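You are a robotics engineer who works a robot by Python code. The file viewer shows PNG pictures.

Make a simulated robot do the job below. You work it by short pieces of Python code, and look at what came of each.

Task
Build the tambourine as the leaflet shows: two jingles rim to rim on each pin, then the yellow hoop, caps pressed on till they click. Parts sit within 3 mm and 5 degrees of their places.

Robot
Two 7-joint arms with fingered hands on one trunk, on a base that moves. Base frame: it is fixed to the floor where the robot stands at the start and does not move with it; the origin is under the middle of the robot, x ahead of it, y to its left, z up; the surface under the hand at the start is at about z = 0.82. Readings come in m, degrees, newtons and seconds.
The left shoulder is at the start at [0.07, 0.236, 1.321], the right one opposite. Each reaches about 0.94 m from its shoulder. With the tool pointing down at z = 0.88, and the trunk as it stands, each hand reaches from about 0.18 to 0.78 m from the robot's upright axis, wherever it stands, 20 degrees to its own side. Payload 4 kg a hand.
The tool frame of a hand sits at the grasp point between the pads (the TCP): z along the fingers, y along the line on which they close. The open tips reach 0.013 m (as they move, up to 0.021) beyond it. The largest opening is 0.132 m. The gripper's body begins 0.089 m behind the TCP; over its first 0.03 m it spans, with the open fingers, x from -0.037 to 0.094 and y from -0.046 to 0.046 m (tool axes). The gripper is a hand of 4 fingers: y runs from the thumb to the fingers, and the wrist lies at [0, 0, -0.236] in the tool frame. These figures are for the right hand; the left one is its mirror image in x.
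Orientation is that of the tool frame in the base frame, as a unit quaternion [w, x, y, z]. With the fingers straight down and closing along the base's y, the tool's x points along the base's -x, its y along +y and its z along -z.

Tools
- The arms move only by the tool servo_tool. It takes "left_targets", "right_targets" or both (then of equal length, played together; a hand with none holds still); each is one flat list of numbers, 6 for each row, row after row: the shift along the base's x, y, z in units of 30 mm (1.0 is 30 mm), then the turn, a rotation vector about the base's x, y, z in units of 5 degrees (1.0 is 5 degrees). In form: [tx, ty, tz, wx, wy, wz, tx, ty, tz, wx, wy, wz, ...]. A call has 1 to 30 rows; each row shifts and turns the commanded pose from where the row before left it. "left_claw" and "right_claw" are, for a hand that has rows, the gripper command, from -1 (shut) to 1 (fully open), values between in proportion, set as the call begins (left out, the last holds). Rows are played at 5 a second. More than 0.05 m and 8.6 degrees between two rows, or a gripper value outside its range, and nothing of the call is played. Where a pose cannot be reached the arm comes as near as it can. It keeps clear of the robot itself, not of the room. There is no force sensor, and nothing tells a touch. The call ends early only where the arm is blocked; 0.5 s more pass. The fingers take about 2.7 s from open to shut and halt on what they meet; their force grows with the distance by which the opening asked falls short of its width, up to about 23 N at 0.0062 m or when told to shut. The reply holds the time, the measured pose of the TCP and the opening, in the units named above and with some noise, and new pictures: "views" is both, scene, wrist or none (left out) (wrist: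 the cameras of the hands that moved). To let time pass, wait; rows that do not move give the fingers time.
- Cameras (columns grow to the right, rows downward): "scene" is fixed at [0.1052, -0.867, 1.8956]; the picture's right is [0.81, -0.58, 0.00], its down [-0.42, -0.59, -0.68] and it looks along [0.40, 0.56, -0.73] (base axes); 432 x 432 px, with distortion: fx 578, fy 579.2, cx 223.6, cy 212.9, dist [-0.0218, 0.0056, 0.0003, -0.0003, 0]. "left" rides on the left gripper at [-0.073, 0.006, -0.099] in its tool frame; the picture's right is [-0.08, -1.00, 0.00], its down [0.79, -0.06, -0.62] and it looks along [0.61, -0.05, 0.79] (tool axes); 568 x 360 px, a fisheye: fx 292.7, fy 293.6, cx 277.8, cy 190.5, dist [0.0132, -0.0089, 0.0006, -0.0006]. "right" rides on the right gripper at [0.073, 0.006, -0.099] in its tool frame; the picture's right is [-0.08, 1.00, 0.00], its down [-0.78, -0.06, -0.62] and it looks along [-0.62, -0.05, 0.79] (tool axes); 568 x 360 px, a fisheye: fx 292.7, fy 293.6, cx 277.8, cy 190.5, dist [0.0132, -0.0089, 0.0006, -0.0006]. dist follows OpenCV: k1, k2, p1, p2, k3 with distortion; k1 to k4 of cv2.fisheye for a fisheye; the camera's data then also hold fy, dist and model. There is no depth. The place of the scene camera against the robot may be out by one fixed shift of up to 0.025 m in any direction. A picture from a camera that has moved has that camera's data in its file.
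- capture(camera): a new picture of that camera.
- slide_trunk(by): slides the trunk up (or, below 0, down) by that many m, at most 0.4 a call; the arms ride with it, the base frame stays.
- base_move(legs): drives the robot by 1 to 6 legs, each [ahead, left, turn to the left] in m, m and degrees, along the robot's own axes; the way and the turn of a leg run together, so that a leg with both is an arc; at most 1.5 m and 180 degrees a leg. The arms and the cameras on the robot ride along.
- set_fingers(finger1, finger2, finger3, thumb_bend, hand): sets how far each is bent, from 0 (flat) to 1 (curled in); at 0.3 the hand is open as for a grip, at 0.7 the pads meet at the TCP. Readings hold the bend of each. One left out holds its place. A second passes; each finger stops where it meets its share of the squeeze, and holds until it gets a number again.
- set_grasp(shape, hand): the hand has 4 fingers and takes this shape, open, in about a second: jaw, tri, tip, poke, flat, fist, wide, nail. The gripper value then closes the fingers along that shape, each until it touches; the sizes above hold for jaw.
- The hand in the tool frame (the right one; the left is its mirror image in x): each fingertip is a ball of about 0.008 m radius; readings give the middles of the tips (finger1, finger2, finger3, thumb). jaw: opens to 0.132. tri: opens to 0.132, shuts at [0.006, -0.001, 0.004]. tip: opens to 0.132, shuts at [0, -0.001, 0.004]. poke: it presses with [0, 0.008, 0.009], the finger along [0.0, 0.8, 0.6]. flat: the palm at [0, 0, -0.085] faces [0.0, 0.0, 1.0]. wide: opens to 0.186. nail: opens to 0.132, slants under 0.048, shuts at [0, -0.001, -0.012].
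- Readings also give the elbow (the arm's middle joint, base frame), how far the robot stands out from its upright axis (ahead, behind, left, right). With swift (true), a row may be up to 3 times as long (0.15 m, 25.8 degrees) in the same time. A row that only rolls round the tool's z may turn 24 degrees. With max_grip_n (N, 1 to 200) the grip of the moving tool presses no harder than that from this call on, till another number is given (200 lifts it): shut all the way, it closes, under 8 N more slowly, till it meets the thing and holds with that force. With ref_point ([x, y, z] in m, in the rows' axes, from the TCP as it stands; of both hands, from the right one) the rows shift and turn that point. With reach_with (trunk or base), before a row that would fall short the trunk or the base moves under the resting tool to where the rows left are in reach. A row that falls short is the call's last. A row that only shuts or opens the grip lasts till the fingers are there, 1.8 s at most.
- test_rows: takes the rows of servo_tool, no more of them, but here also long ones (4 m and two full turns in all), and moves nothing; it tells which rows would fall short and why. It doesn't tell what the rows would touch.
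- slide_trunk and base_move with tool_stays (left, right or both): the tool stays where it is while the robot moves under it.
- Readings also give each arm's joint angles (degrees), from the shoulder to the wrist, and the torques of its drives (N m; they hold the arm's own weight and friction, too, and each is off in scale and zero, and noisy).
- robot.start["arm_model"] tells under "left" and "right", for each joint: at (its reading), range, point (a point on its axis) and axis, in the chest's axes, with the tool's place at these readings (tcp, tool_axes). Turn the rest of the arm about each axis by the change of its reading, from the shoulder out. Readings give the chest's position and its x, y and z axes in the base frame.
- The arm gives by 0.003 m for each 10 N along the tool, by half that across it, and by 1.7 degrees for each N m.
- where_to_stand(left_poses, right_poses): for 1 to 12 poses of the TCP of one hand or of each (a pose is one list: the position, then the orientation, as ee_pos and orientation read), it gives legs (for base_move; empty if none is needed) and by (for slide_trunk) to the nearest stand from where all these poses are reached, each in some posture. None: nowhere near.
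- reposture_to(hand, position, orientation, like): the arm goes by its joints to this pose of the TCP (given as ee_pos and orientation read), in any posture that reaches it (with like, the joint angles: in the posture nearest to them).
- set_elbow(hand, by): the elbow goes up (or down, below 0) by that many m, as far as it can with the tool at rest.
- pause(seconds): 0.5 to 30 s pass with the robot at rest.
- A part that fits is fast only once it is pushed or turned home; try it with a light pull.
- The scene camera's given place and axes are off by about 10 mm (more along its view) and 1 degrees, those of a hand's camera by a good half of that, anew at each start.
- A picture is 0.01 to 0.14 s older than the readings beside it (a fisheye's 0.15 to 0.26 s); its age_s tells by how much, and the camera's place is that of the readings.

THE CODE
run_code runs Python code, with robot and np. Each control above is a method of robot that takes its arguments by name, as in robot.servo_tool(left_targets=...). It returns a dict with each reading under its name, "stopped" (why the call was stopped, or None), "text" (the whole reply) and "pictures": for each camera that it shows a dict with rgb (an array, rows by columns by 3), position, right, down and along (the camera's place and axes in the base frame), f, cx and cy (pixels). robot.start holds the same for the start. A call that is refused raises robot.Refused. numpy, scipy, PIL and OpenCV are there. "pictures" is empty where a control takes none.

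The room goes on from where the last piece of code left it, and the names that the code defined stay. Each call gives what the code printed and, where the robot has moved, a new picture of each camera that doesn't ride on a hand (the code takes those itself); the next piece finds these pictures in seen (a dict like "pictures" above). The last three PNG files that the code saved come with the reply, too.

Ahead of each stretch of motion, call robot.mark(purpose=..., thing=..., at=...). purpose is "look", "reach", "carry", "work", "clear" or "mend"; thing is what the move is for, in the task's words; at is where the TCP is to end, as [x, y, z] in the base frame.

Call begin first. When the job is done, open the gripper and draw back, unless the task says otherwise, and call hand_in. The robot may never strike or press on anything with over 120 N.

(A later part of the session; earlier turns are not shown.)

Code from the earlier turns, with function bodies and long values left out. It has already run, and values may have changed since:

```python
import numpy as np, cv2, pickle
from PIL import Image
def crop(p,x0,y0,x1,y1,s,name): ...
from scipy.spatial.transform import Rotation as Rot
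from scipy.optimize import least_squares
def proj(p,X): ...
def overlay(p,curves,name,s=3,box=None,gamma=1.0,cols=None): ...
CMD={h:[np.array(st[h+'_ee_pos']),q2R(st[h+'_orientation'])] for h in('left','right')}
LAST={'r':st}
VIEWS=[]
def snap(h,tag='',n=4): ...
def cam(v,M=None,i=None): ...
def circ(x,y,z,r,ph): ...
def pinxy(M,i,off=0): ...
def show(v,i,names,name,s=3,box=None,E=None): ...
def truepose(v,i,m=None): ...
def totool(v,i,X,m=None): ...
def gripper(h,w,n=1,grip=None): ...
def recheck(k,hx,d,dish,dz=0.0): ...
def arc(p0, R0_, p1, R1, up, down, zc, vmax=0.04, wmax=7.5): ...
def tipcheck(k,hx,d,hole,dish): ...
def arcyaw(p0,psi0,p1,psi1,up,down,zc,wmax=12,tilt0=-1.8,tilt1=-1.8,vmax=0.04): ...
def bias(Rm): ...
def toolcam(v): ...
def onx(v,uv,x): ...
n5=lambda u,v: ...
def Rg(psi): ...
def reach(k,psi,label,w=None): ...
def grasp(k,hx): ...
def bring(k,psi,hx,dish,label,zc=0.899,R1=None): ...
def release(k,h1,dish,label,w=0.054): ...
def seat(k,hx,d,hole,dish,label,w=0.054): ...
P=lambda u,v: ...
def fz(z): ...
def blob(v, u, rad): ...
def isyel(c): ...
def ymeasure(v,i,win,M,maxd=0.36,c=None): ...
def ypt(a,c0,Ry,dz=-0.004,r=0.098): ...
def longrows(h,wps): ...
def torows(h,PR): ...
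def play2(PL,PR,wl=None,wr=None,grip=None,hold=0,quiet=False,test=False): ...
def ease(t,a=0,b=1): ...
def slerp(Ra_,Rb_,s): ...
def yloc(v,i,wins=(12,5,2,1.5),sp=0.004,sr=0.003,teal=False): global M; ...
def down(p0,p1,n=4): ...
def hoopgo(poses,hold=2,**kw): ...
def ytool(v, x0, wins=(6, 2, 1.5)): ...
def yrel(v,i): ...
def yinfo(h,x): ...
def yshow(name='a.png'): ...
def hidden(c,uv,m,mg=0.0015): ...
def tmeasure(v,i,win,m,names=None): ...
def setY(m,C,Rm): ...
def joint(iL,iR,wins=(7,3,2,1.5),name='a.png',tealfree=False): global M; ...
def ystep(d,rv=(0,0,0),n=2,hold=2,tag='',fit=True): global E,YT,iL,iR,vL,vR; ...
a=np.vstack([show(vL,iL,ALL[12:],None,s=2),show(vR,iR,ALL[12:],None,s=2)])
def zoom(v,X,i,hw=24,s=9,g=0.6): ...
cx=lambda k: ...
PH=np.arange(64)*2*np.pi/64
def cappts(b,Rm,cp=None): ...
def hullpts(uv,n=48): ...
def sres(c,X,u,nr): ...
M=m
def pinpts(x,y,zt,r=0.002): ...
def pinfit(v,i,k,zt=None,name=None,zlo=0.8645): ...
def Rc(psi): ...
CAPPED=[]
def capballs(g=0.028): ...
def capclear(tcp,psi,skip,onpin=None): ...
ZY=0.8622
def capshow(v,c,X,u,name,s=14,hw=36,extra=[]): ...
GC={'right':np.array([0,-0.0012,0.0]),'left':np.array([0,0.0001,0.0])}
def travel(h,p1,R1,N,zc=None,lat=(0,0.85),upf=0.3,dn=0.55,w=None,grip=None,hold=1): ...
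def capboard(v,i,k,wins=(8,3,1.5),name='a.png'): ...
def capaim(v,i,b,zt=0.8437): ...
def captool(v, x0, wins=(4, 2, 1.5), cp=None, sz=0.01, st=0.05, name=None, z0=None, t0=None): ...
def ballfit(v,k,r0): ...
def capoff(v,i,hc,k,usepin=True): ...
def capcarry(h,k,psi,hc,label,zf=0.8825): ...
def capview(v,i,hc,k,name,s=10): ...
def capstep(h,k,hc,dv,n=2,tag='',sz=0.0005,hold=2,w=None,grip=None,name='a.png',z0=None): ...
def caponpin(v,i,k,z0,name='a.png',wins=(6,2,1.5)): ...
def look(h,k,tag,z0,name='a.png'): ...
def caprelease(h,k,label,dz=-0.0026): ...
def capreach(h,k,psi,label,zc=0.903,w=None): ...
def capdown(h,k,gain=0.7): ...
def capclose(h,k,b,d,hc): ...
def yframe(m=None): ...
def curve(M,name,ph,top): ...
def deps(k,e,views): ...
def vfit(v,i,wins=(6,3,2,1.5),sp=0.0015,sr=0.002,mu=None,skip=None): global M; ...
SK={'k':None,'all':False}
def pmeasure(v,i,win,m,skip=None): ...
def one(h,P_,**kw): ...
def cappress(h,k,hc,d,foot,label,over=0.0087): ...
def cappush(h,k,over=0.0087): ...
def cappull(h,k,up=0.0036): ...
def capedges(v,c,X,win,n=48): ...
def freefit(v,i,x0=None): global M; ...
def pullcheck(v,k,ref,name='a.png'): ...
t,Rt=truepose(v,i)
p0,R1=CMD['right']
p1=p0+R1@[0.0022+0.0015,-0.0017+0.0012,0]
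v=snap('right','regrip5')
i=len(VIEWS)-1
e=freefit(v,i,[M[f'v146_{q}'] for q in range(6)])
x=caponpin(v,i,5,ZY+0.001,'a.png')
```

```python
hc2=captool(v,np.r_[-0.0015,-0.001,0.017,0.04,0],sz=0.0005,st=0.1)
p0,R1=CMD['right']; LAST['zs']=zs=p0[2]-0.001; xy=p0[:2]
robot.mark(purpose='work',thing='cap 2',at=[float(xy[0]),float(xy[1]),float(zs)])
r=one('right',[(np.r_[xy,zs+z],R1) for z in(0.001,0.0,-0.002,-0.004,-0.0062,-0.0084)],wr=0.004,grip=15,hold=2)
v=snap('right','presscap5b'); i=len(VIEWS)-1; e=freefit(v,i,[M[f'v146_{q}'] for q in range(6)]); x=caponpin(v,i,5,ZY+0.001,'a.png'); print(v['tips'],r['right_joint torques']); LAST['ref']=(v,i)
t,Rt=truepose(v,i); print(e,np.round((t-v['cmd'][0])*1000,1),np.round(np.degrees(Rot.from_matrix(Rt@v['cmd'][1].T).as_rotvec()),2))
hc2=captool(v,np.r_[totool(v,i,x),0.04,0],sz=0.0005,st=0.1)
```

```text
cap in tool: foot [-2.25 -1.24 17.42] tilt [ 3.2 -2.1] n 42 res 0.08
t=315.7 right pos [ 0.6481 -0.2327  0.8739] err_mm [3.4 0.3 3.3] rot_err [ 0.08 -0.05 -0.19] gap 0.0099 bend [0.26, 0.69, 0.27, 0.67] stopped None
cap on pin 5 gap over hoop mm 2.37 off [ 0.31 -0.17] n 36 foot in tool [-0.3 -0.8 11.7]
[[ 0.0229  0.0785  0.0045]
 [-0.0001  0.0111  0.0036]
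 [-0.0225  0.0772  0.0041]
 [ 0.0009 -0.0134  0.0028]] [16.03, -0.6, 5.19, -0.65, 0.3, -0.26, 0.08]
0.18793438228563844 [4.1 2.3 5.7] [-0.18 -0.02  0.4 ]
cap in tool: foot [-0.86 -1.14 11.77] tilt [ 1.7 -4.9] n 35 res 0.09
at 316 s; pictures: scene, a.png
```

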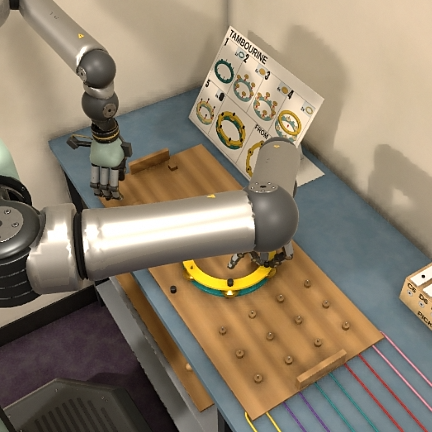

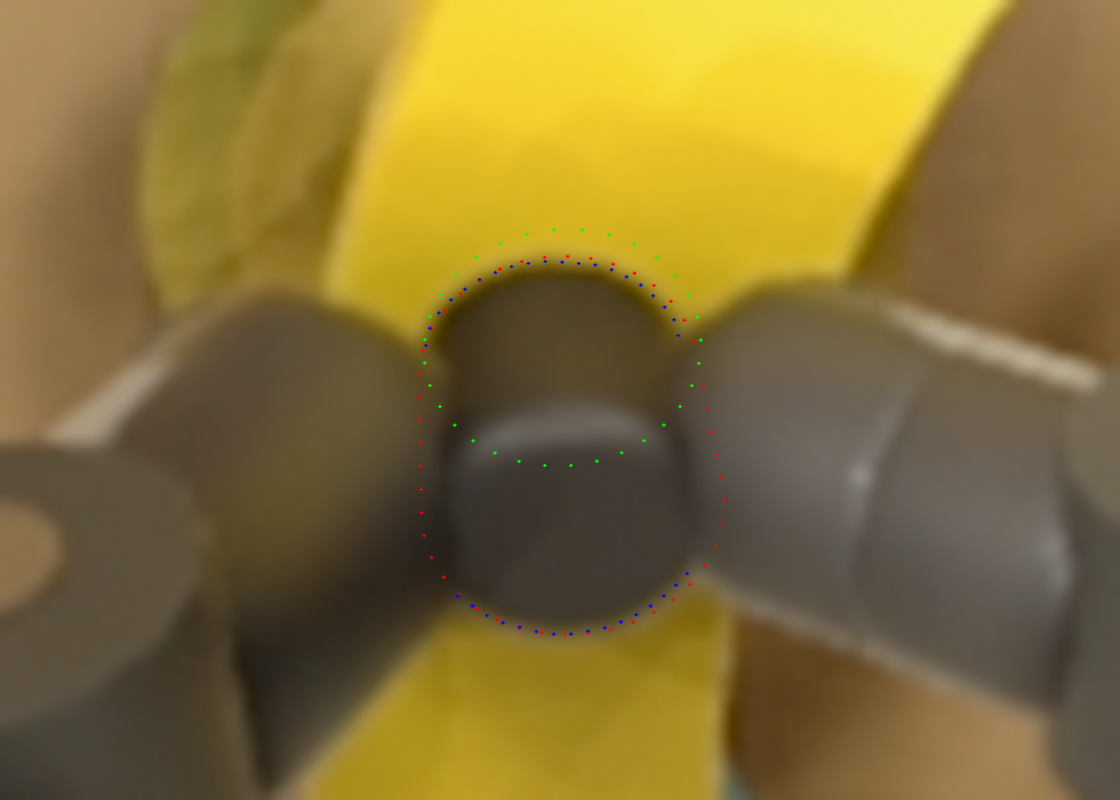

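```python
def capfree(j,k,z0=ZY):
    w=VIEWS[j]; c=cam(w,M,j); x=np.r_[pinxy(M,k),z0,0,0]; g=lambda x:cappts(x[:3],Rot.from_rotvec([x[3],x[4],0]).as_matrix())
    rob=lambda r:np.sign(r)*1.5*np.sqrt(np.log1p((r/1.5)**2))
    for win in(6,2,1.5):
        u,nr=capedges(w,c,g(x),win,96); x=least_squares(lambda x:np.r_[rob(sres(c,g(x),u,nr)/0.3),x[3:]/0.003],x,x_scale=[1e-3]*3+[0.02]*2).x
    print(j,w['tag'],'n',len(u),'off',np.round((x[:2]-pinxy(M,k))*1000,2),'gap',round((x[2]-ZY)*1000,2))
capfree(137,4); capfree(146,5); capfree(147,5); capfree(148,5); capfree(134,4); capfree(132,4,0.8657)
for j in(138,139,140,141): capfree(j,4) if 10<proj(cam(VIEWS[j],M,j),np.r_[pinxy(M,4),0.868])[0][1] else None
def zoomc(j,k,hw=34,s=11,g=0.8):
    w=VIEWS[j]; c=cam(w,M,j); u=proj(c,np.r_[pinxy(M,k),0.866])[0].round()
    return overlay(w,[proj(c,circ(*pinxy(M,k),ZY,0.007,PH[::2]))],None,s=s,box=(u[0]-hw,u[1]-hw,u[0]+hw,u[1]+hw),gamma=g,cols=[(0,255,0)])
Image.fromarray(np.hstack([zoomc(137,4),zoomc(146,5)])).save('a.png')
vq=snap('left','side'); crop(vq,130,230,330,360,7,'b.png')
```

```text
137 relcap4 n 96 off [0.03 0.18] gap 0.14
146 loosecap5 n 96 off [0.95 0.1 ] gap 0.57
147 regrip5 n 64 off [1.58 0.55] gap 0.17
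148 presscap5b n 53 off [1.36 0.41] gap 0.7
134 presscap4b n 52 off [0.06 0.17] gap 0.09
132 oncap4 n 63 off [-0.87  0.77] gap 2.05
138 hoverc5 n 42 off [0.76 0.33] gap 0.68
139 atc5 n 73 off [2.47 0.62] gap 0.34
140 gripc5 n 96 off [3.24 0.94] gap -0.16
at 316 s; pictures: a.png, b.png
```

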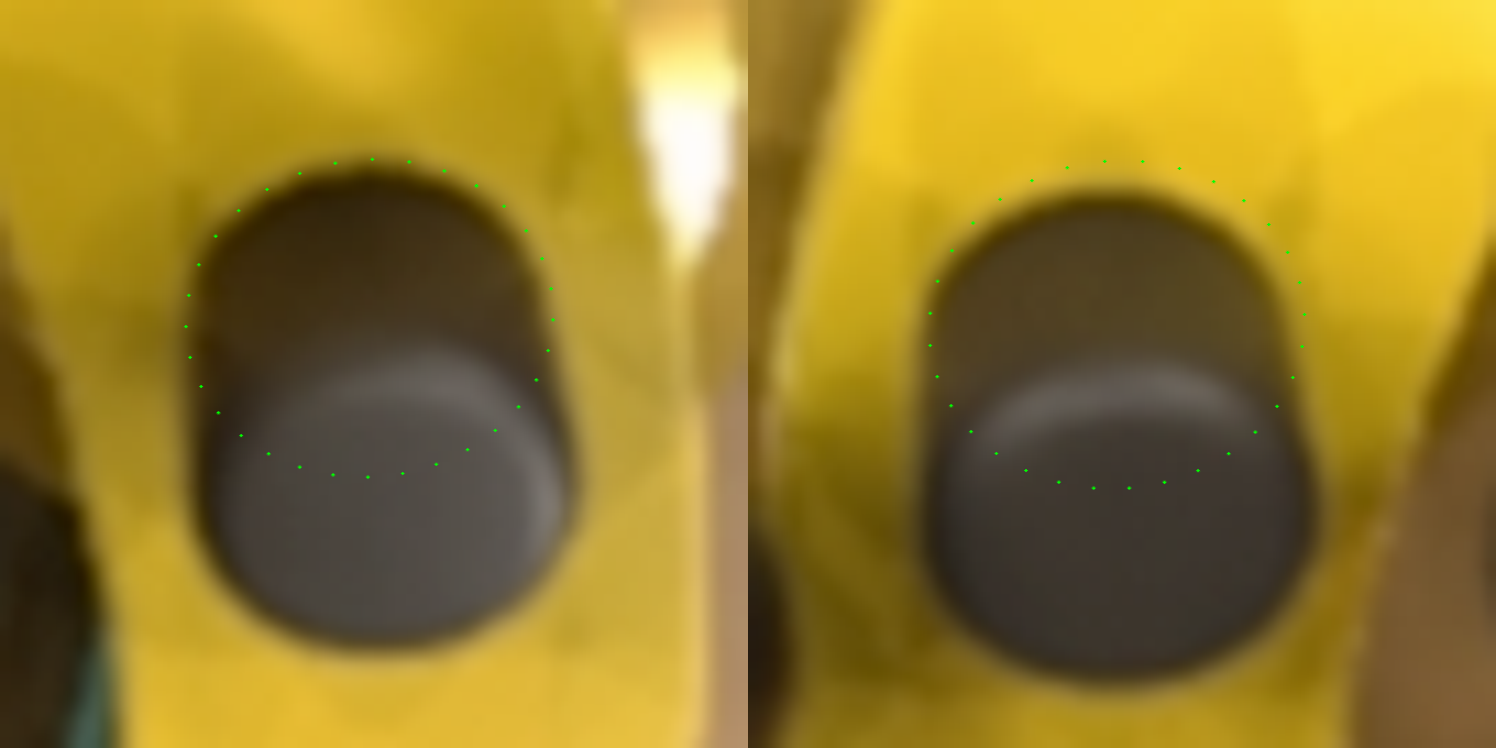

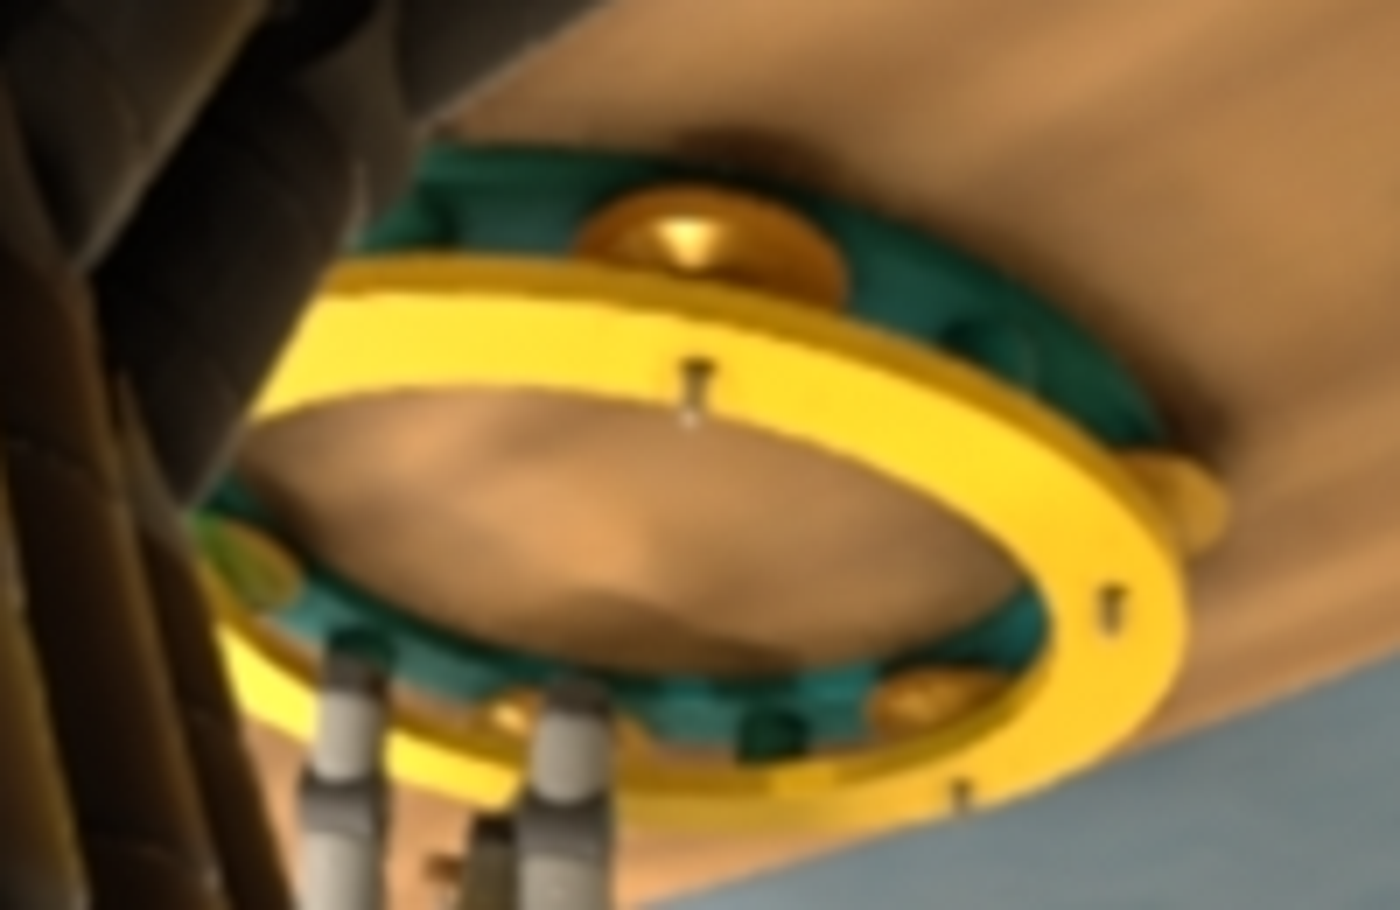

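```python
lift,gap=cappull('right',5,up=0.003)
v=VIEWS[-1]; i=len(VIEWS)-1; hc=captool(v,np.r_[-0.0012,-0.001,0.015,0.04,0],sz=0.002,st=0.1,wins=(7,2,1.5)); print(v['tips'])
```

```text
t=317.4 right pos [ 0.6475 -0.2332  0.8798] err_mm [ 2.8 -0.2 -2.2] rot_err [-0.07  0.01  0.18] gap 0.0091 bend [0.26, 0.68, 0.27, 0.67] stopped None
[21.21, 0.02, 7.98, -0.78, -0.08, -0.01, 0.08]
cap on pin 5 gap over hoop mm 2.37 off [ 0.31 -0.17] n 36 foot in tool [-0.3 -0.8 11.7]
   presscap5b res 0.19 [('yP0', 12)] near z 14.0 far z 20.9 rel pose-cmd [4.1 2.3 5.7] rot [-0.18 -0.02  0.4 ]
cap on pin 5 gap over hoop mm 5.51 off [0.17 0.08] n 40 foot in tool [-0.8 -1.3 15. ]
   pullcap5 res 0.21 [('yP0', 14)] near z 20.5 far z 27.3 rel pose-cmd [3.4 2.5 0.7] rot [-0.22  0.04  0.39]
side lifted mm -0.0 cap gap mm [np.float64(2.37), np.float64(5.51)]
cap in tool: foot [-1.91 -1.52 16.18] tilt [ 2.5 -2.1] n 39 res 0.06
[[ 0.0229  0.0785  0.0045]
 [-0.0004  0.0113  0.0049]
 [-0.0227  0.0774  0.0037]
 [-0.0006 -0.0141  0.0038]]
at 317 s; pictures: scene, a.png
```

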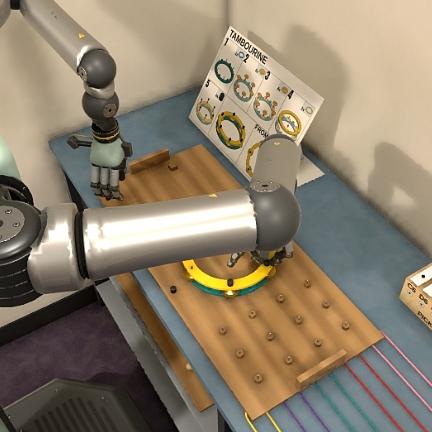

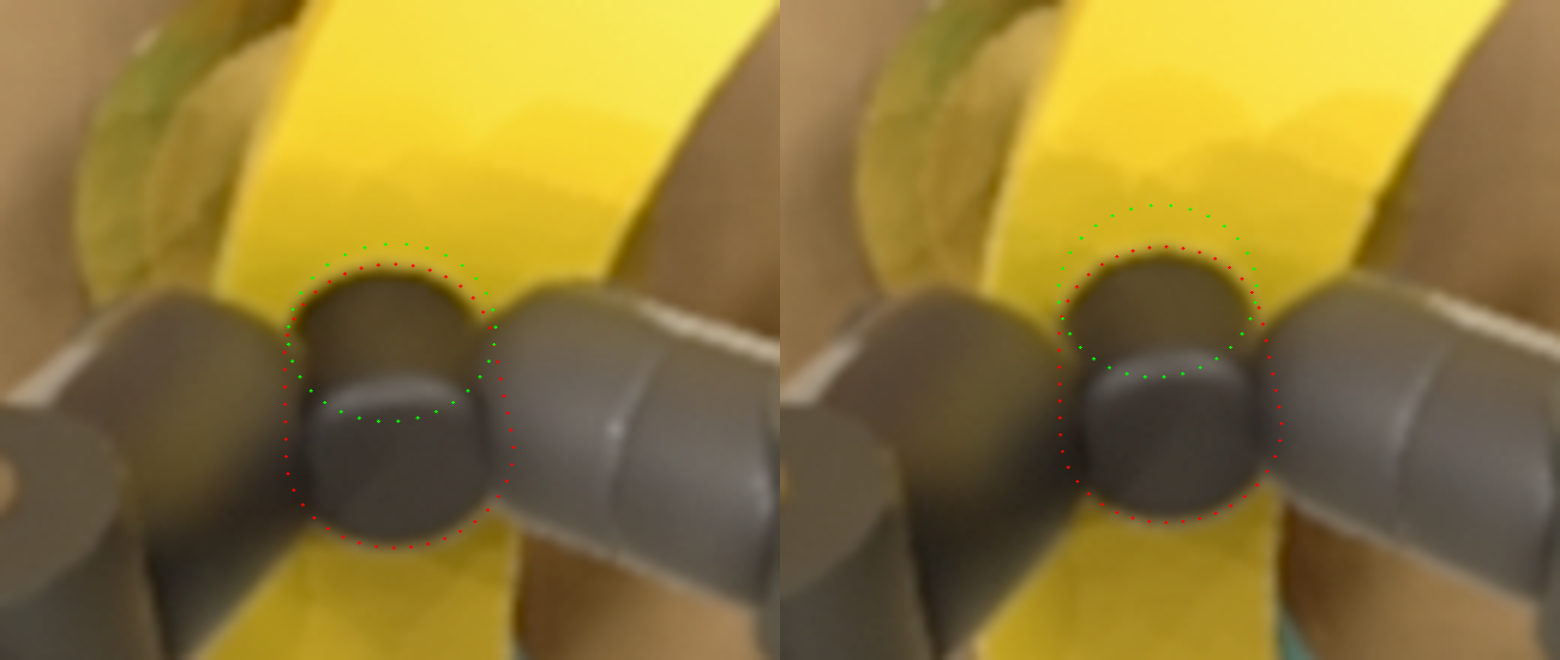

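```python
p0,R1=CMD['right']; robot.mark(purpose='mend',thing='cap 2',at=[float(p0[0]),float(p0[1]),float(p0[2]+0.016)])
one('right',[(p0+[0,0,z],R1) for z in(0.003,0.008,0.013,0.016)],wr=0.004,grip=4,hold=2)
M['tyaw']+=np.radians(-0.5); M['yyaw']=M['tyaw']
SK.update(k=5,all=False)
v=snap('right','clearcap5'); i=len(VIEWS)-1; E=vfit(v,i); E=vfit(v,i)
hc=captool(v,hc,sz=0.001,st=0.05,wins=(5,2,1.5)); d,foot=capoff(v,i,hc,5); capview(v,i,hc,5,'a.png'); show(v,i,['yO','yI'],'b.png',s=2,E=E)
```

```text
t=318.7 right pos [ 0.6477 -0.233   0.8953] err_mm [ 3.   0.  -2.7] rot_err [-0.07  0.01  0.18] gap 0.0092 bend [0.19, 0.67, 0.19, 0.67] stopped None
view 151 clearcap5 n 194 [('yP0', 14), ('yP3', 12), ('yP5', 12)] res 0.25 dv [ 1.6  1.1 -0.1  0.  -0.8  0.4] true-cmd [3.6 2.3 0.3] z 0.8983 hoop 0.6044 -0.1433 -3.07
view 151 clearcap5 n 194 [('yP0', 14), ('yP3', 12), ('yP5', 12)] res 0.25 dv [ 1.5  1.1 -0.1  0.1 -0.4 -0.1] true-cmd [3.6 2.2 0.3] z 0.8983 hoop 0.6043 -0.1433 -3.03
cap in tool: foot [-1.91 -1.44 16.38] tilt [ 2.7 -1.5] n 37 res 0.1
pin-foot mm [-1.43 -0.81] foot z 0.8819 lean [-1.4 -0.7]
at 319 s; pictures: scene, a.png, b.png
```

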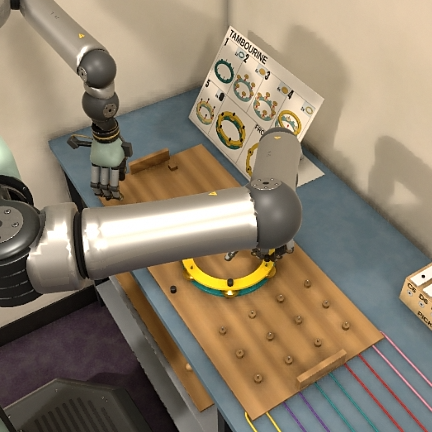

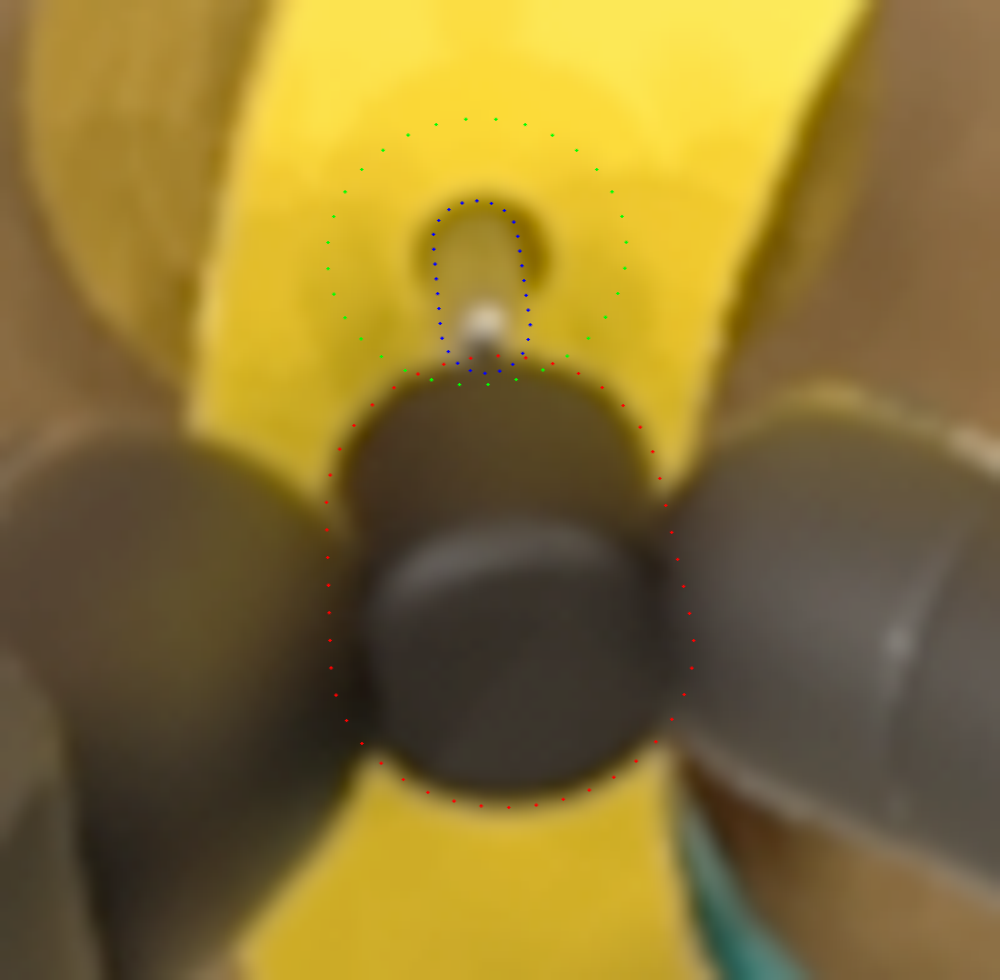

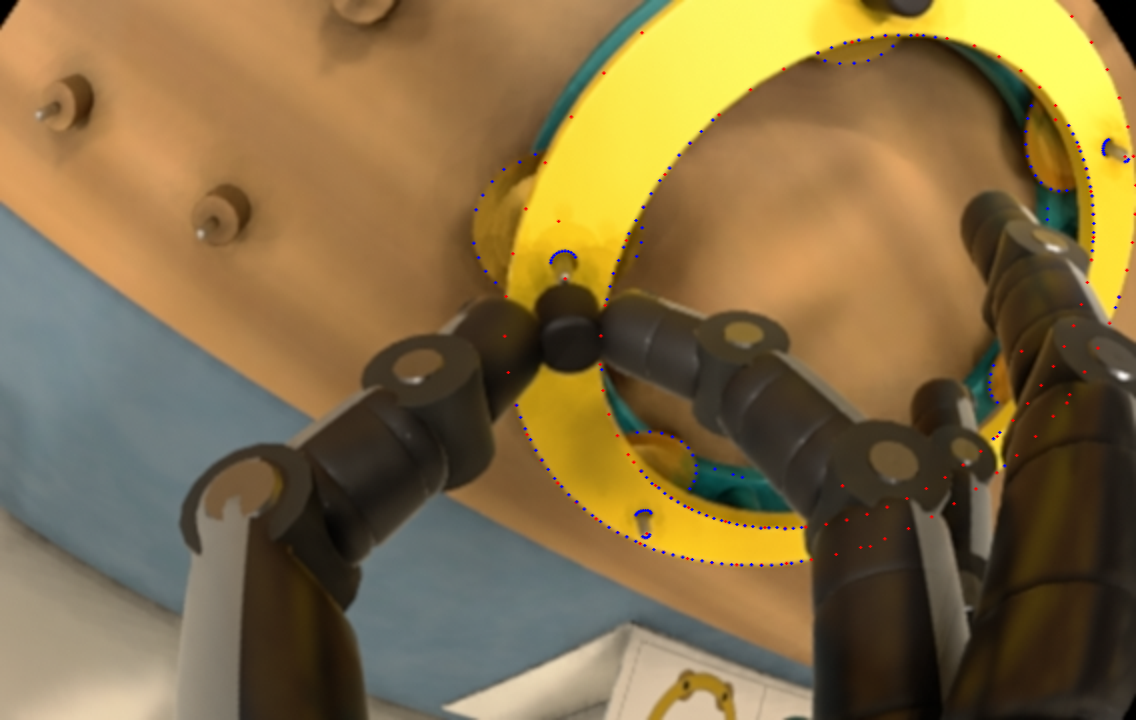

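```python
hc=captool(v,np.array([-0.0015,-0.0014,0.0158,0.045,0]),sz=0.0002,st=0.05); d,foot=capoff(v,i,hc,5)
SK.update(k=5,all=True)
v,i,hc,d,foot=capstep('right',5,hc,[d[0],d[1],0.8728-foot[2]],tag='tipcap5b',sz=0.0002)
```

```text
cap in tool: foot [-1.68 -1.42 15.86] tilt [ 2.5 -2.8] n 39 res 0.1
pin-foot mm [-1.26 -0.65] foot z 0.8824 lean [-2.2 -1.8]
t=319.6 right pos [ 0.647  -0.2344  0.8856] err_mm [ 3.5 -0.7 -2.8] rot_err [-0.07  0.01  0.18] gap 0.0094 bend [0.19, 0.67, 0.18, 0.67] stopped None
view 152 tipcap5b n 162 [('yP0', 14)] res 0.2 dv [ 3.3  1.2 -1.6  4.3  0.6 -0.6] true-cmd [3.1 0.9 0.2] z 0.8886 hoop 0.6044 -0.1434 -3.39
cap in tool: foot [-1.74 -1.21 15.89] tilt [ 2.5 -2.8] n 42 res 0.07
pin-foot mm [0.19 0.75] foot z 0.8726 lean [-2.  -1.7]
   tips [[-0.0004, 0.0125, 0.0045], [-0.0006, -0.0141, 0.0038]] torques [21.76, 0.67, 7.89, -0.21, -0.07, 0.01, 0.13]
at 320 s; pictures: scene, a.png
```

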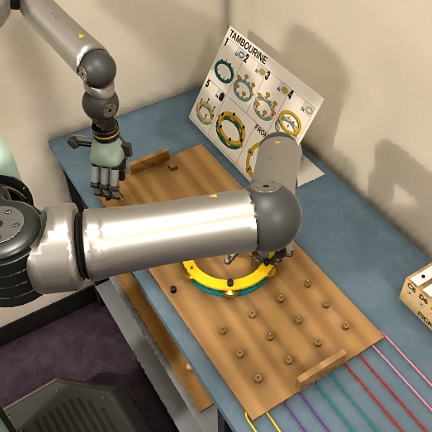

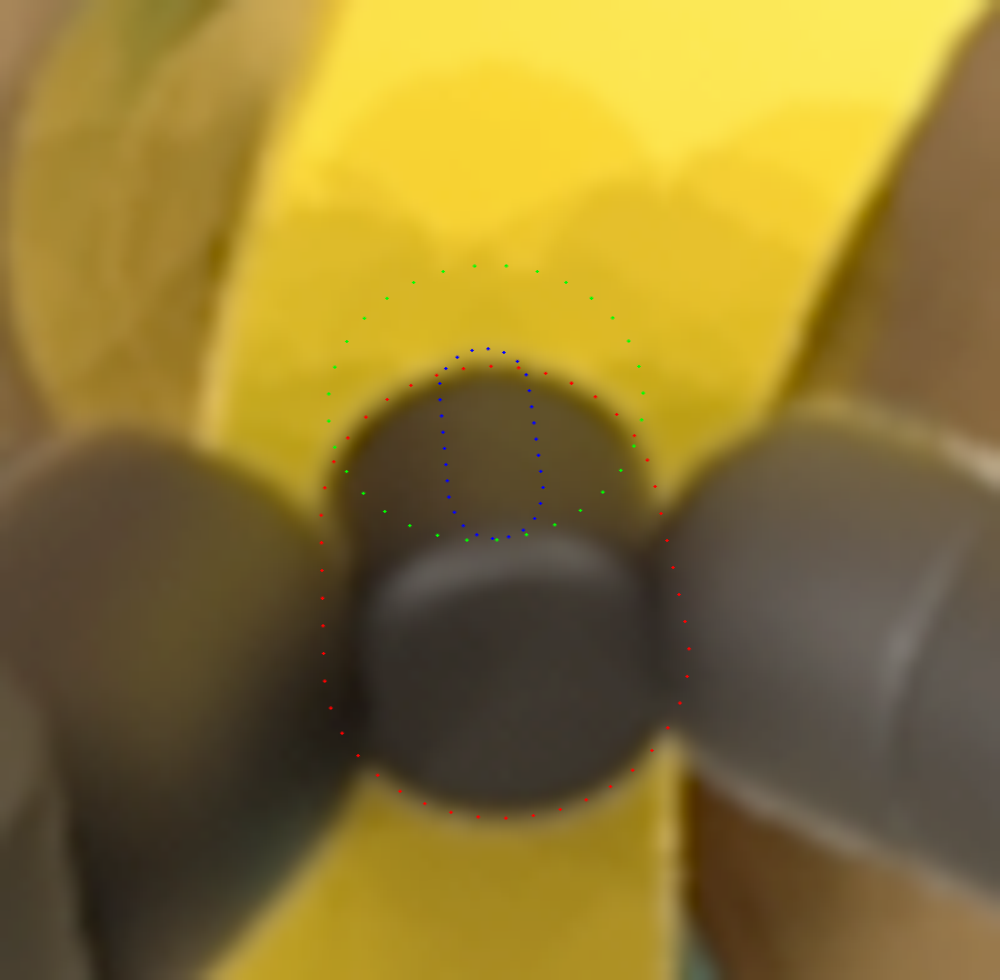

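```python
for j in(141,142,143,146,148,149,151,152):
    w=VIEWS[j]; SK.update(k=5,all=j not in(141,151)); e=freefit(w,j,[M[f'v{j}_{q}'] for q in range(6)]); t,Rt=truepose(w,j)
    print(j,w['tag'],round(e,2),[(q[1],len(q[2])) for q in w['E']],'\n    cmd',np.round(w['cmd'][0],4),'read',w['tcp'],np.round((t-w['cmd'][0])*1000,1),'rot',np.round(np.degrees(Rot.from_matrix(Rt@w['cmd'][1].T).as_rotvec()),2),'hole in tool',np.round(totool(w,j,np.r_[pinxy(M,5),ZY])*1000,1))
a=np.vstack([show(VIEWS[j],j,['yO','yI'],None,s=2,E=VIEWS[j]['E'])[:700] for j in(142,152)]); Image.fromarray(a).save('a.png')
Image.fromarray(np.hstack([overlay(VIEWS[j],[],None,s=8,box=(255,110,315,195),gamma=0.6) for j in(142,152,151)])).save('b.png')
```

```text
141 hover_cap5 0.25 [('yO', 38), ('yI', 69), ('yP0', 14), ('yP3', 12), ('yP5', 12), ('JP0', 11), ('JP2', 9), ('JP3', 11), ('JP4', 5), ('JP5', 15), ('tI', 5)] 
    cmd [ 0.646  -0.2305  0.9002] read [ 0.6478 -0.2293  0.8979] [0.6 0.4 0.4] rot [-0.21 -0.22 -0.84] hole in tool [-0.4 -3.3 38.3]
142 tipcap5 0.21 [('yO', 36), ('yI', 57), ('yP0', 14), ('JP0', 11), ('JP2', 9), ('JP3', 11), ('JP4', 6), ('JP5', 14), ('tI', 3)] 
    cmd [ 0.6466 -0.2302  0.8903] read [ 0.6493 -0.2303  0.8886] [0.4 0.1 0.4] rot [-0.35 -0.08 -0.7 ] hole in tool [-0.2 -2.7 28.5]
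143 oncap5 0.25 [('yO', 36), ('yI', 52), ('yP0', 14), ('JP0', 11), ('JP2', 8), ('JP3', 11), ('JP4', 4), ('JP5', 12), ('tI', 3)] 
    cmd [ 0.647  -0.2301  0.8831] read [ 0.6511 -0.23    0.8806] [0.1 0.3 1.1] rot [-0.33 -0.12 -0.73] hole in tool [ 0.1 -2.7 21.9]
146 loosecap5 0.2 [('yO', 43), ('yI', 60), ('yP0', 14), ('JP0', 11), ('JP1', 3), ('JP3', 11), ('JP4', 6), ('JP5', 8), ('tI', 9)] 
    cmd [ 0.647  -0.2301  0.8794] read [ 0.6501 -0.23    0.877 ] [2.8 1.4 0.8] rot [-0.19  0.12  0.06] hole in tool [ 2.7 -1.4 17.9]
148 presscap5b 0.17 [('yO', 41), ('yI', 53), ('yP0', 12), ('JP0', 11), ('JP3', 10), ('JP4', 5), ('JP5', 7), ('tI', 10)] 
    cmd [ 0.6447 -0.233   0.8706] read [ 0.6481 -0.2327  0.8739] [3.4 1.7 5.7] rot [-0.18 -0.03 -0.03] hole in tool [-0.2 -0.6 14.1]
Traceback (most recent call last):
  File "code140", line 2, in <module>
    w=VIEWS[j]; SK.update(k=5,all=j not in(141,151)); e=freefit(w,j,[M[f'v{j}_{q}'] for q in range(6)]); t,Rt=truepose(w,j)
                                                                     ~^^^^^^^^^^^^^
KeyError: 'v149_0'
at 320 s; pictures: none, as the robot has not moved
```

```python
for j in(150,151,152):
    w=VIEWS[j]; SK.update(k=5,all=j not in(141,151)); e=freefit(w,j,[M[f'v{j}_{q}'] for q in range(6)]); t,Rt=truepose(w,j)
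    print(j,w['tag'],round(e,2),[(q[1],len(q[2])) for q in w['E']],'\n    cmd',np.round(w['cmd'][0],4),'read',w['tcp'],np.round((t-w['cmd'][0])*1000,1),'rot',np.round(np.degrees(Rot.from_matrix(Rt@w['cmd'][1].T).as_rotvec()),2),'hole in tool',np.round(totool(w,j,np.r_[pinxy(M,5),ZY])*1000,1))
a=np.vstack([show(VIEWS[j],j,['yO','yI'],None,s=2,E=VIEWS[j]['E'])[:700] for j in(142,152)]); Image.fromarray(a).save('a.png')
def hz(j):
    c=cam(VIEWS[j],M,j); return overlay(VIEWS[j],[proj(c,circ(*pinxy(M,5),ZY,0.0032,PH[::3]))],None,s=9,box=(255,110,315,195),gamma=0.6,cols=[(0,255,0)])
Image.fromarray(np.hstack([hz(j) for j in(142,152,151)])).save('b.png')
```

```text
150 pullcap5 0.19 [('yO', 40), ('yI', 55), ('yP0', 14), ('JP0', 11), ('JP3', 11), ('JP4', 5), ('JP5', 10), ('tI', 9)] 
    cmd [ 0.6447 -0.233   0.882 ] read [ 0.6475 -0.2332  0.8798] [2.7 1.9 0.7] rot [-0.22  0.04 -0.04] hole in tool [-0.7 -1.5 20.5]
151 clearcap5 0.27 [('yO', 38), ('yI', 66), ('yP0', 14), ('yP3', 12), ('yP5', 11), ('JP0', 11), ('JP2', 6), ('JP3', 11), ('JP4', 6), ('JP5', 14), ('tI', 4)] 
    cmd [ 0.6447 -0.233   0.898 ] read [ 0.6477 -0.233   0.8953] [3.1 1.9 0.3] rot [ 0.03 -0.08 -0.31] hole in tool [-0.3 -1.8 36. ]
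152 tipcap5b 0.18 [('yO', 41), ('yI', 63), ('yP0', 14), ('JP0', 11), ('JP2', 5), ('JP3', 11), ('JP4', 4), ('JP5', 8), ('tI', 5)] 
    cmd [ 0.6435 -0.2337  0.8884] read [ 0.647  -0.2344  0.8856] [3.1 1.  0.2] rot [-0.16  0.1   0.07] hole in tool [-2.4 -1.2 26.4]
at 320 s; pictures: a.png, b.png
```

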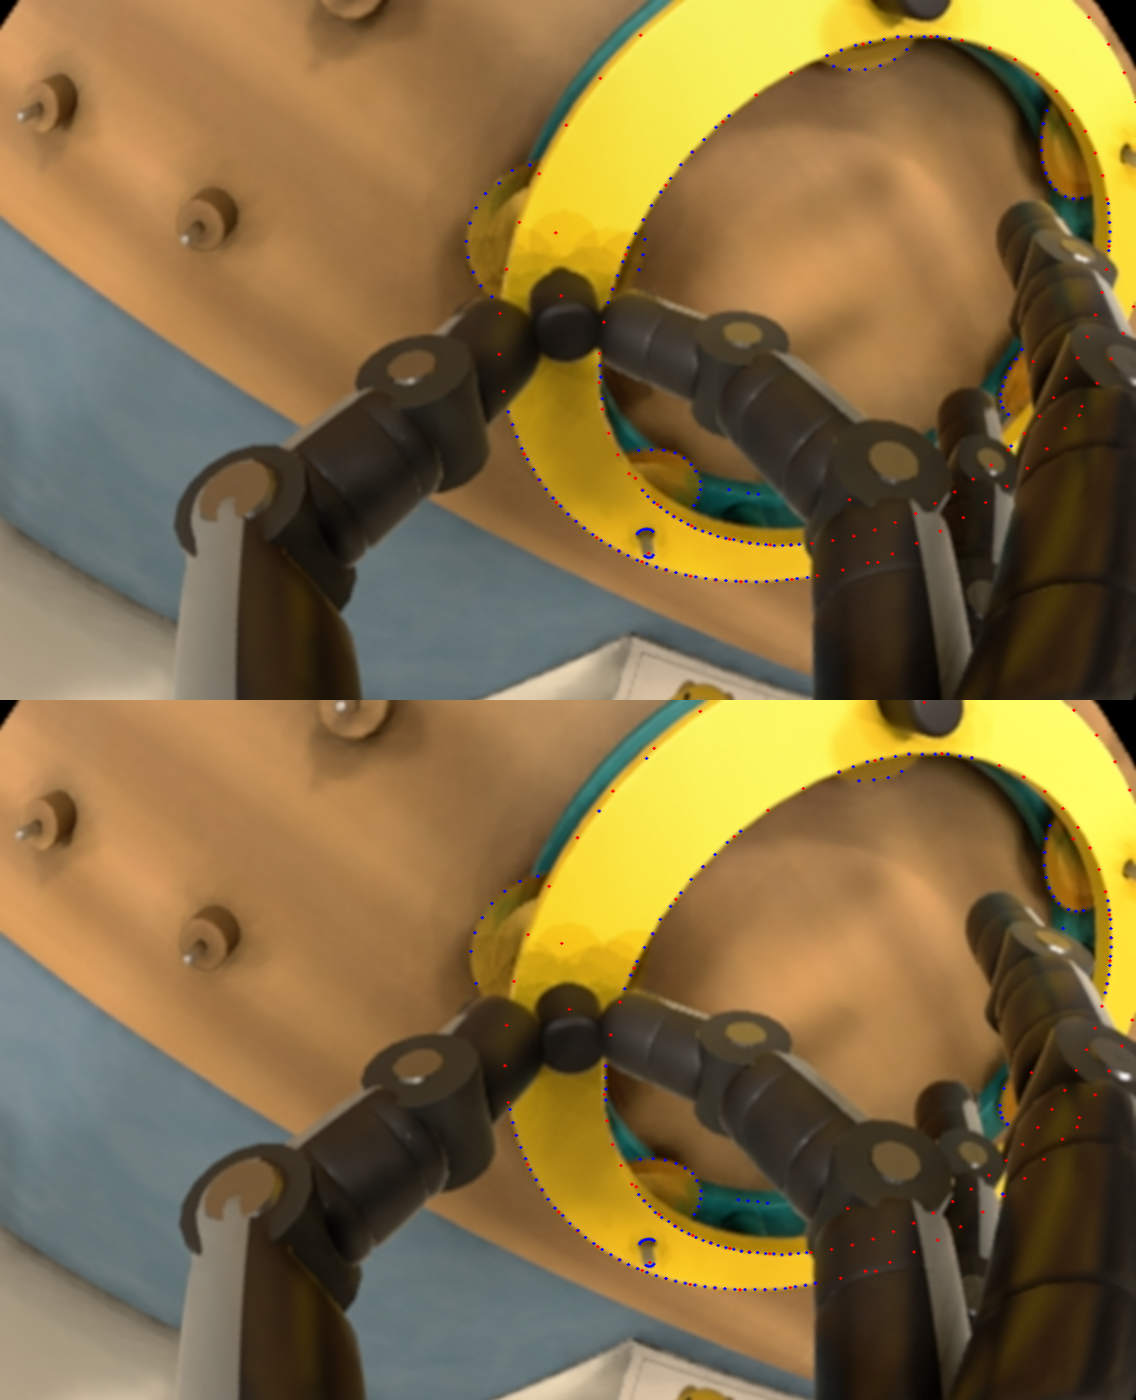

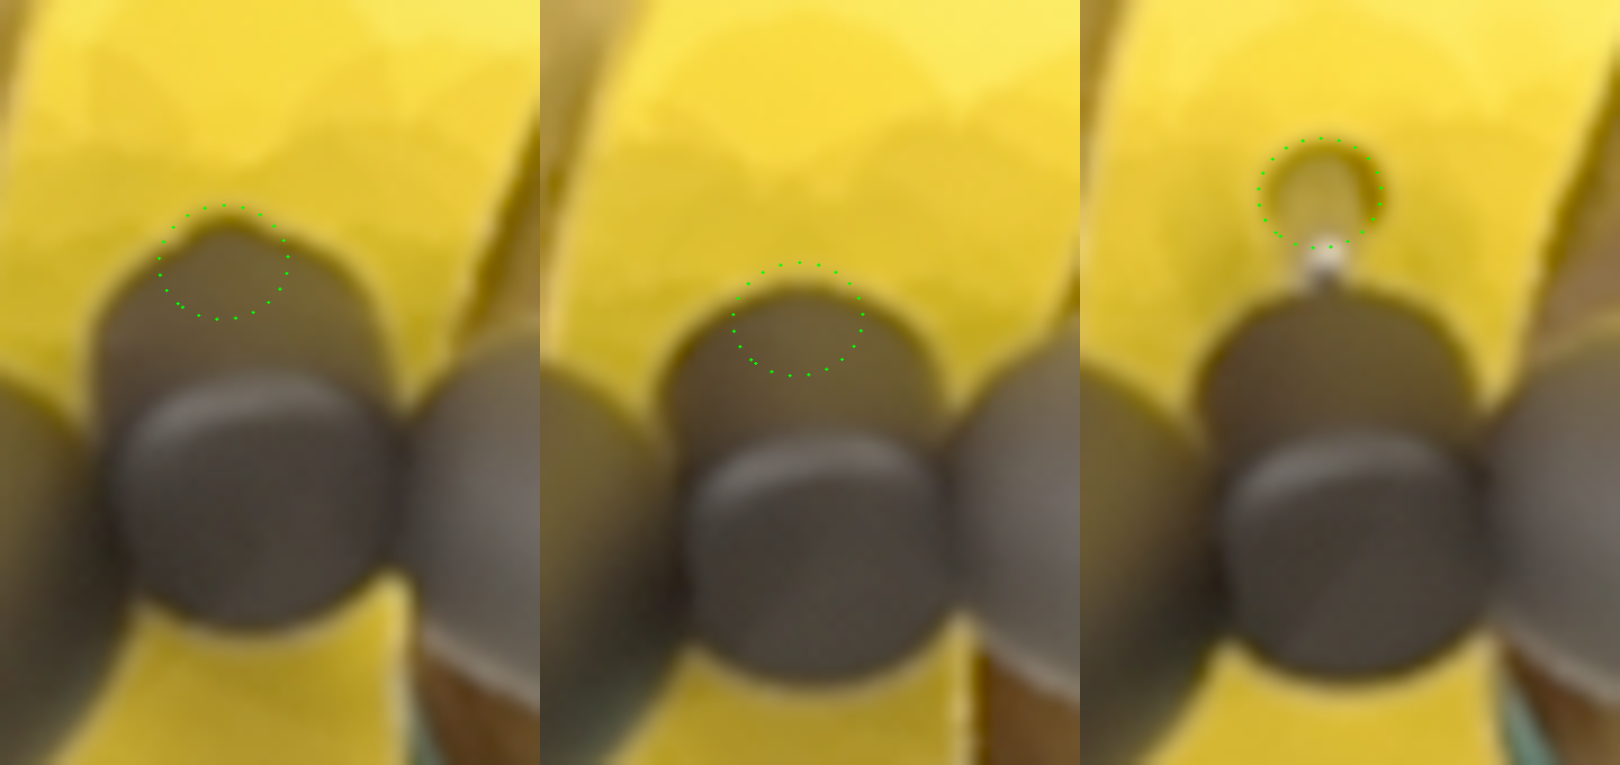

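```python
p0,R1=CMD['right']; xy=p0[:2]+[0.0003,0.0008]; SK.update(k=5,all=True)
robot.mark(purpose='work',thing='cap 2',at=[float(xy[0]),float(xy[1]),0.8785])
one('right',[(np.r_[xy,p0[2]-z],R1) for z in(0.0006,0.003,0.006,0.0088)],hold=1)
v=snap('right','oncap5b'); i=len(VIEWS)-1; e=freefit(v,i,[M[f'v152_{q}'] for q in range(6)]); h2=captool(v,hc,sz=0.0002,st=0.05,wins=(5,2,1.5),name='c.png'); print('hole in tool',np.round(totool(v,i,np.r_[pinxy(M,5),ZY])*1000,1))
assert np.linalg.norm(h2[:2]-hc[:2])<0.0016
gripper('right',0.022,n=1)
v=snap('right','loosecap5b'); i=len(VIEWS)-1; e=freefit(v,i,[M[f'v153_{q}'] for q in range(6)]); x=caponpin(v,i,5,ZY,'a.png'); capfree(i,5); zh=totool(v,i,np.r_[pinxy(M,5),ZY])[2]
hc=captool(v,np.r_[totool(v,i,x)[:2],zh,0.04,0],sz=0.0001,st=0.01); print('hoop z in tool',zh)
```

```text
t=320.7 right pos [ 0.6475 -0.2326  0.8763] err_mm [ 3.7  0.3 -3.3] rot_err [0.03 0.05 0.03] gap 0.0094 bend [0.19, 0.67, 0.18, 0.67] stopped None
cap in tool: foot [-2.14 -1.34 15.92] tilt [ 3.1 -4. ] n 41 res 0.09
hole in tool [-1.2 -1.2 19.2]
t=322.2 right pos [ 0.6474 -0.2328  0.8765] err_mm [ 3.6  0.1 -3.1] rot_err [0.03 0.05 0.03] gap 0.0202 bend [0.01, 0.63, 0.03, 0.64] stopped None
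cap on pin 5 gap over hoop mm 1.72 off [0.28 0.07] n 64 foot in tool [-1.5 -1.2 15.9]
154 loosecap5b n 96 off [0.93 0.69] gap 0.41
cap in tool: foot [-2.57 -1.31 17.6 ] tilt [2.3 0.5] n 64 res 0.12
hoop z in tool 0.017651850104771667
at 322 s; pictures: scene, c.png, a.png
```

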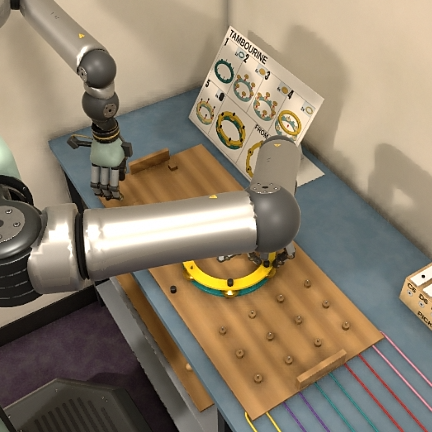

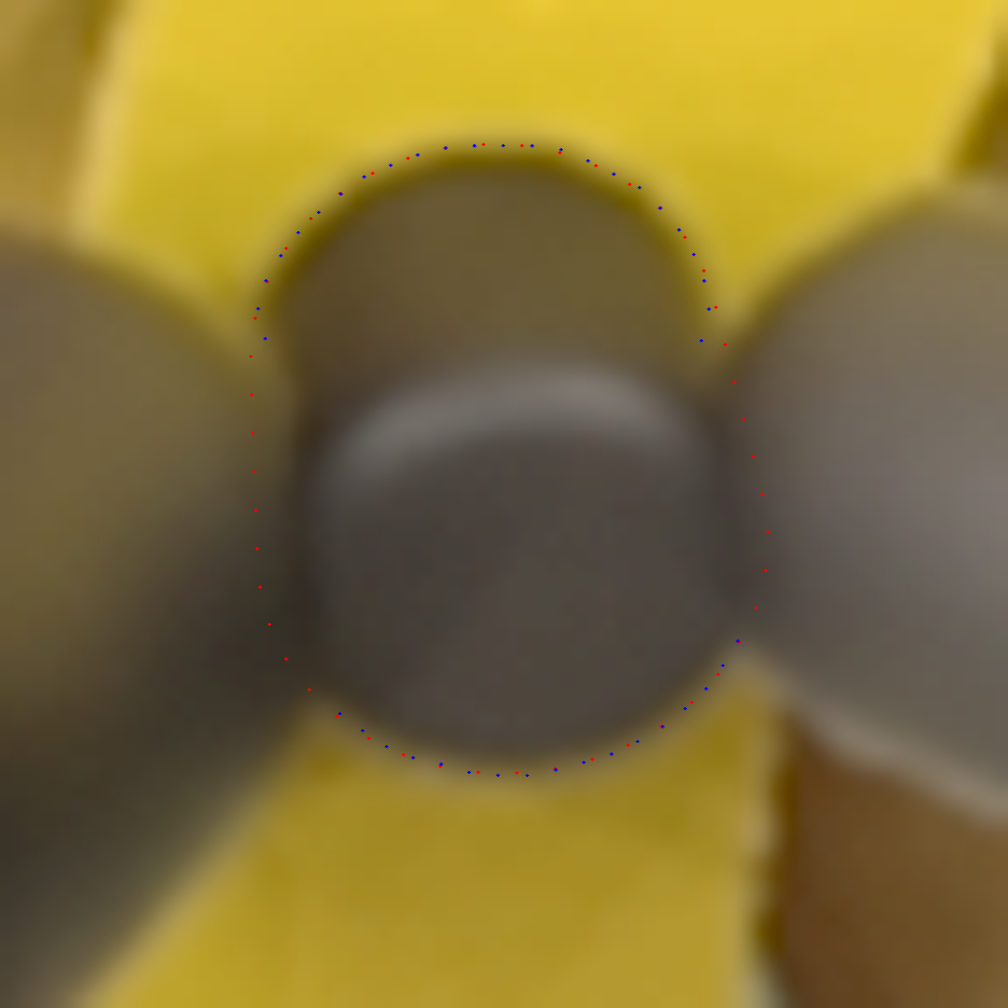

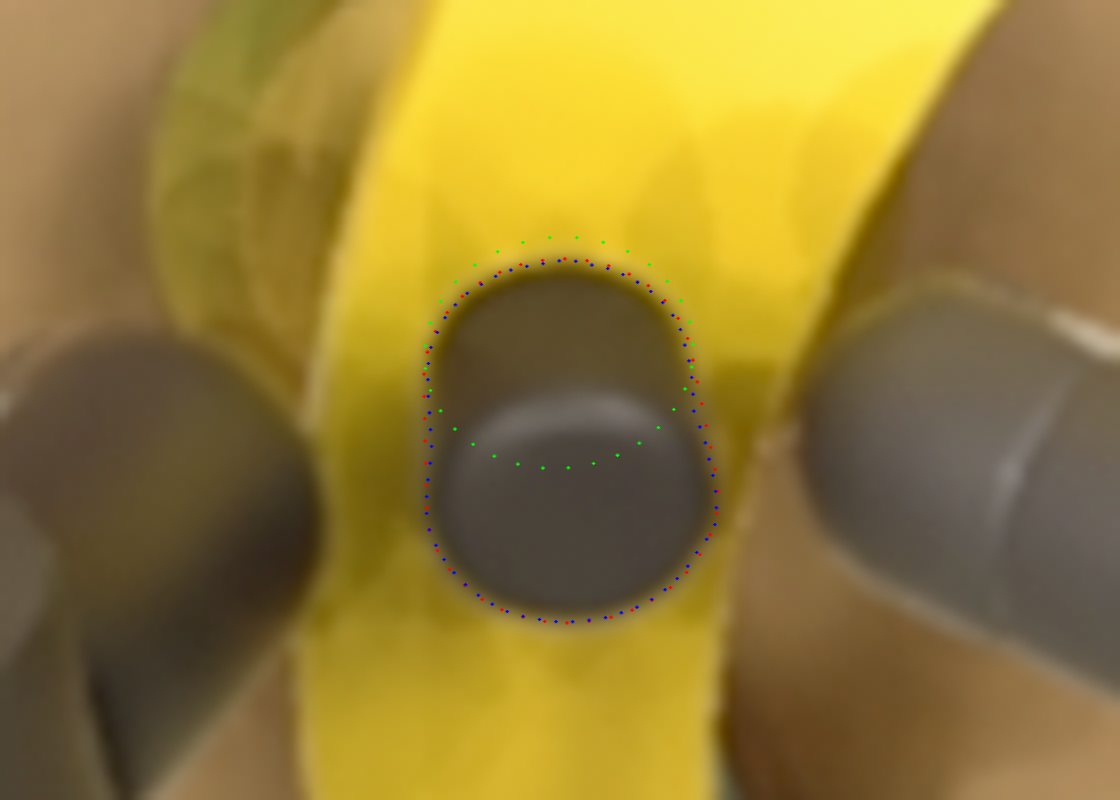

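```python
def toppress(h,k,over=0.0105):
    p0,R1=CMD[h]; LAST['pg']=p0.copy()
    one(h,[(p0+[0,0,z],R1) for z in(0.006,0.0135)],quiet=True)
    zc=0.0099
    r=one(h,[(p0+[0,0,z],R1) for z in(0.0135,0.0135,0.0135,0.011,0.008,0.005,0.002,zc-over)],wl=0.0,wr=0.0,grip=20,hold=2)
    v=snap(h,f'top{k}'); i=len(VIEWS)-1; e=freefit(v,i,[M[f'v{i-1}_{q}']*(q>2) for q in range(6)]); t,Rt=truepose(v,i)
    print(e,np.round((t-v['cmd'][0])*1000,1),np.round(np.degrees(Rot.from_matrix(Rt@v['cmd'][1].T).as_rotvec()),2),v['tips'][[1,3]].tolist(),r[h+'_joint torques'])
    x=caponpin(v,i,k,ZY,'a.png'); return v,i
v,i=toppress('right',5)
```

```text
t=325.8 right pos [ 0.6482 -0.2339  0.8877] err_mm [ 4.4 -1.   8.7] rot_err [-0.09 -0.24 -0.08] gap 0.0002 bend [0.16, 0.72, 0.21, 0.72] stopped None
0.1728570258337842 [ 3.3  0.7 10.7] [-0.36 -0.39 -0.18] [[0.0002, 0.0052, 0.0039], [-0.001, -0.0064, 0.0017]] [11.56, -2.34, 3.81, 0.15, 1.18, 0.06, 0.09]
cap on pin 5 gap over hoop mm 1.23 off [ 0.21 -0.16] n 27 foot in tool [-1.6 -1.3 26.3]
at 326 s; pictures: scene, a.png
```

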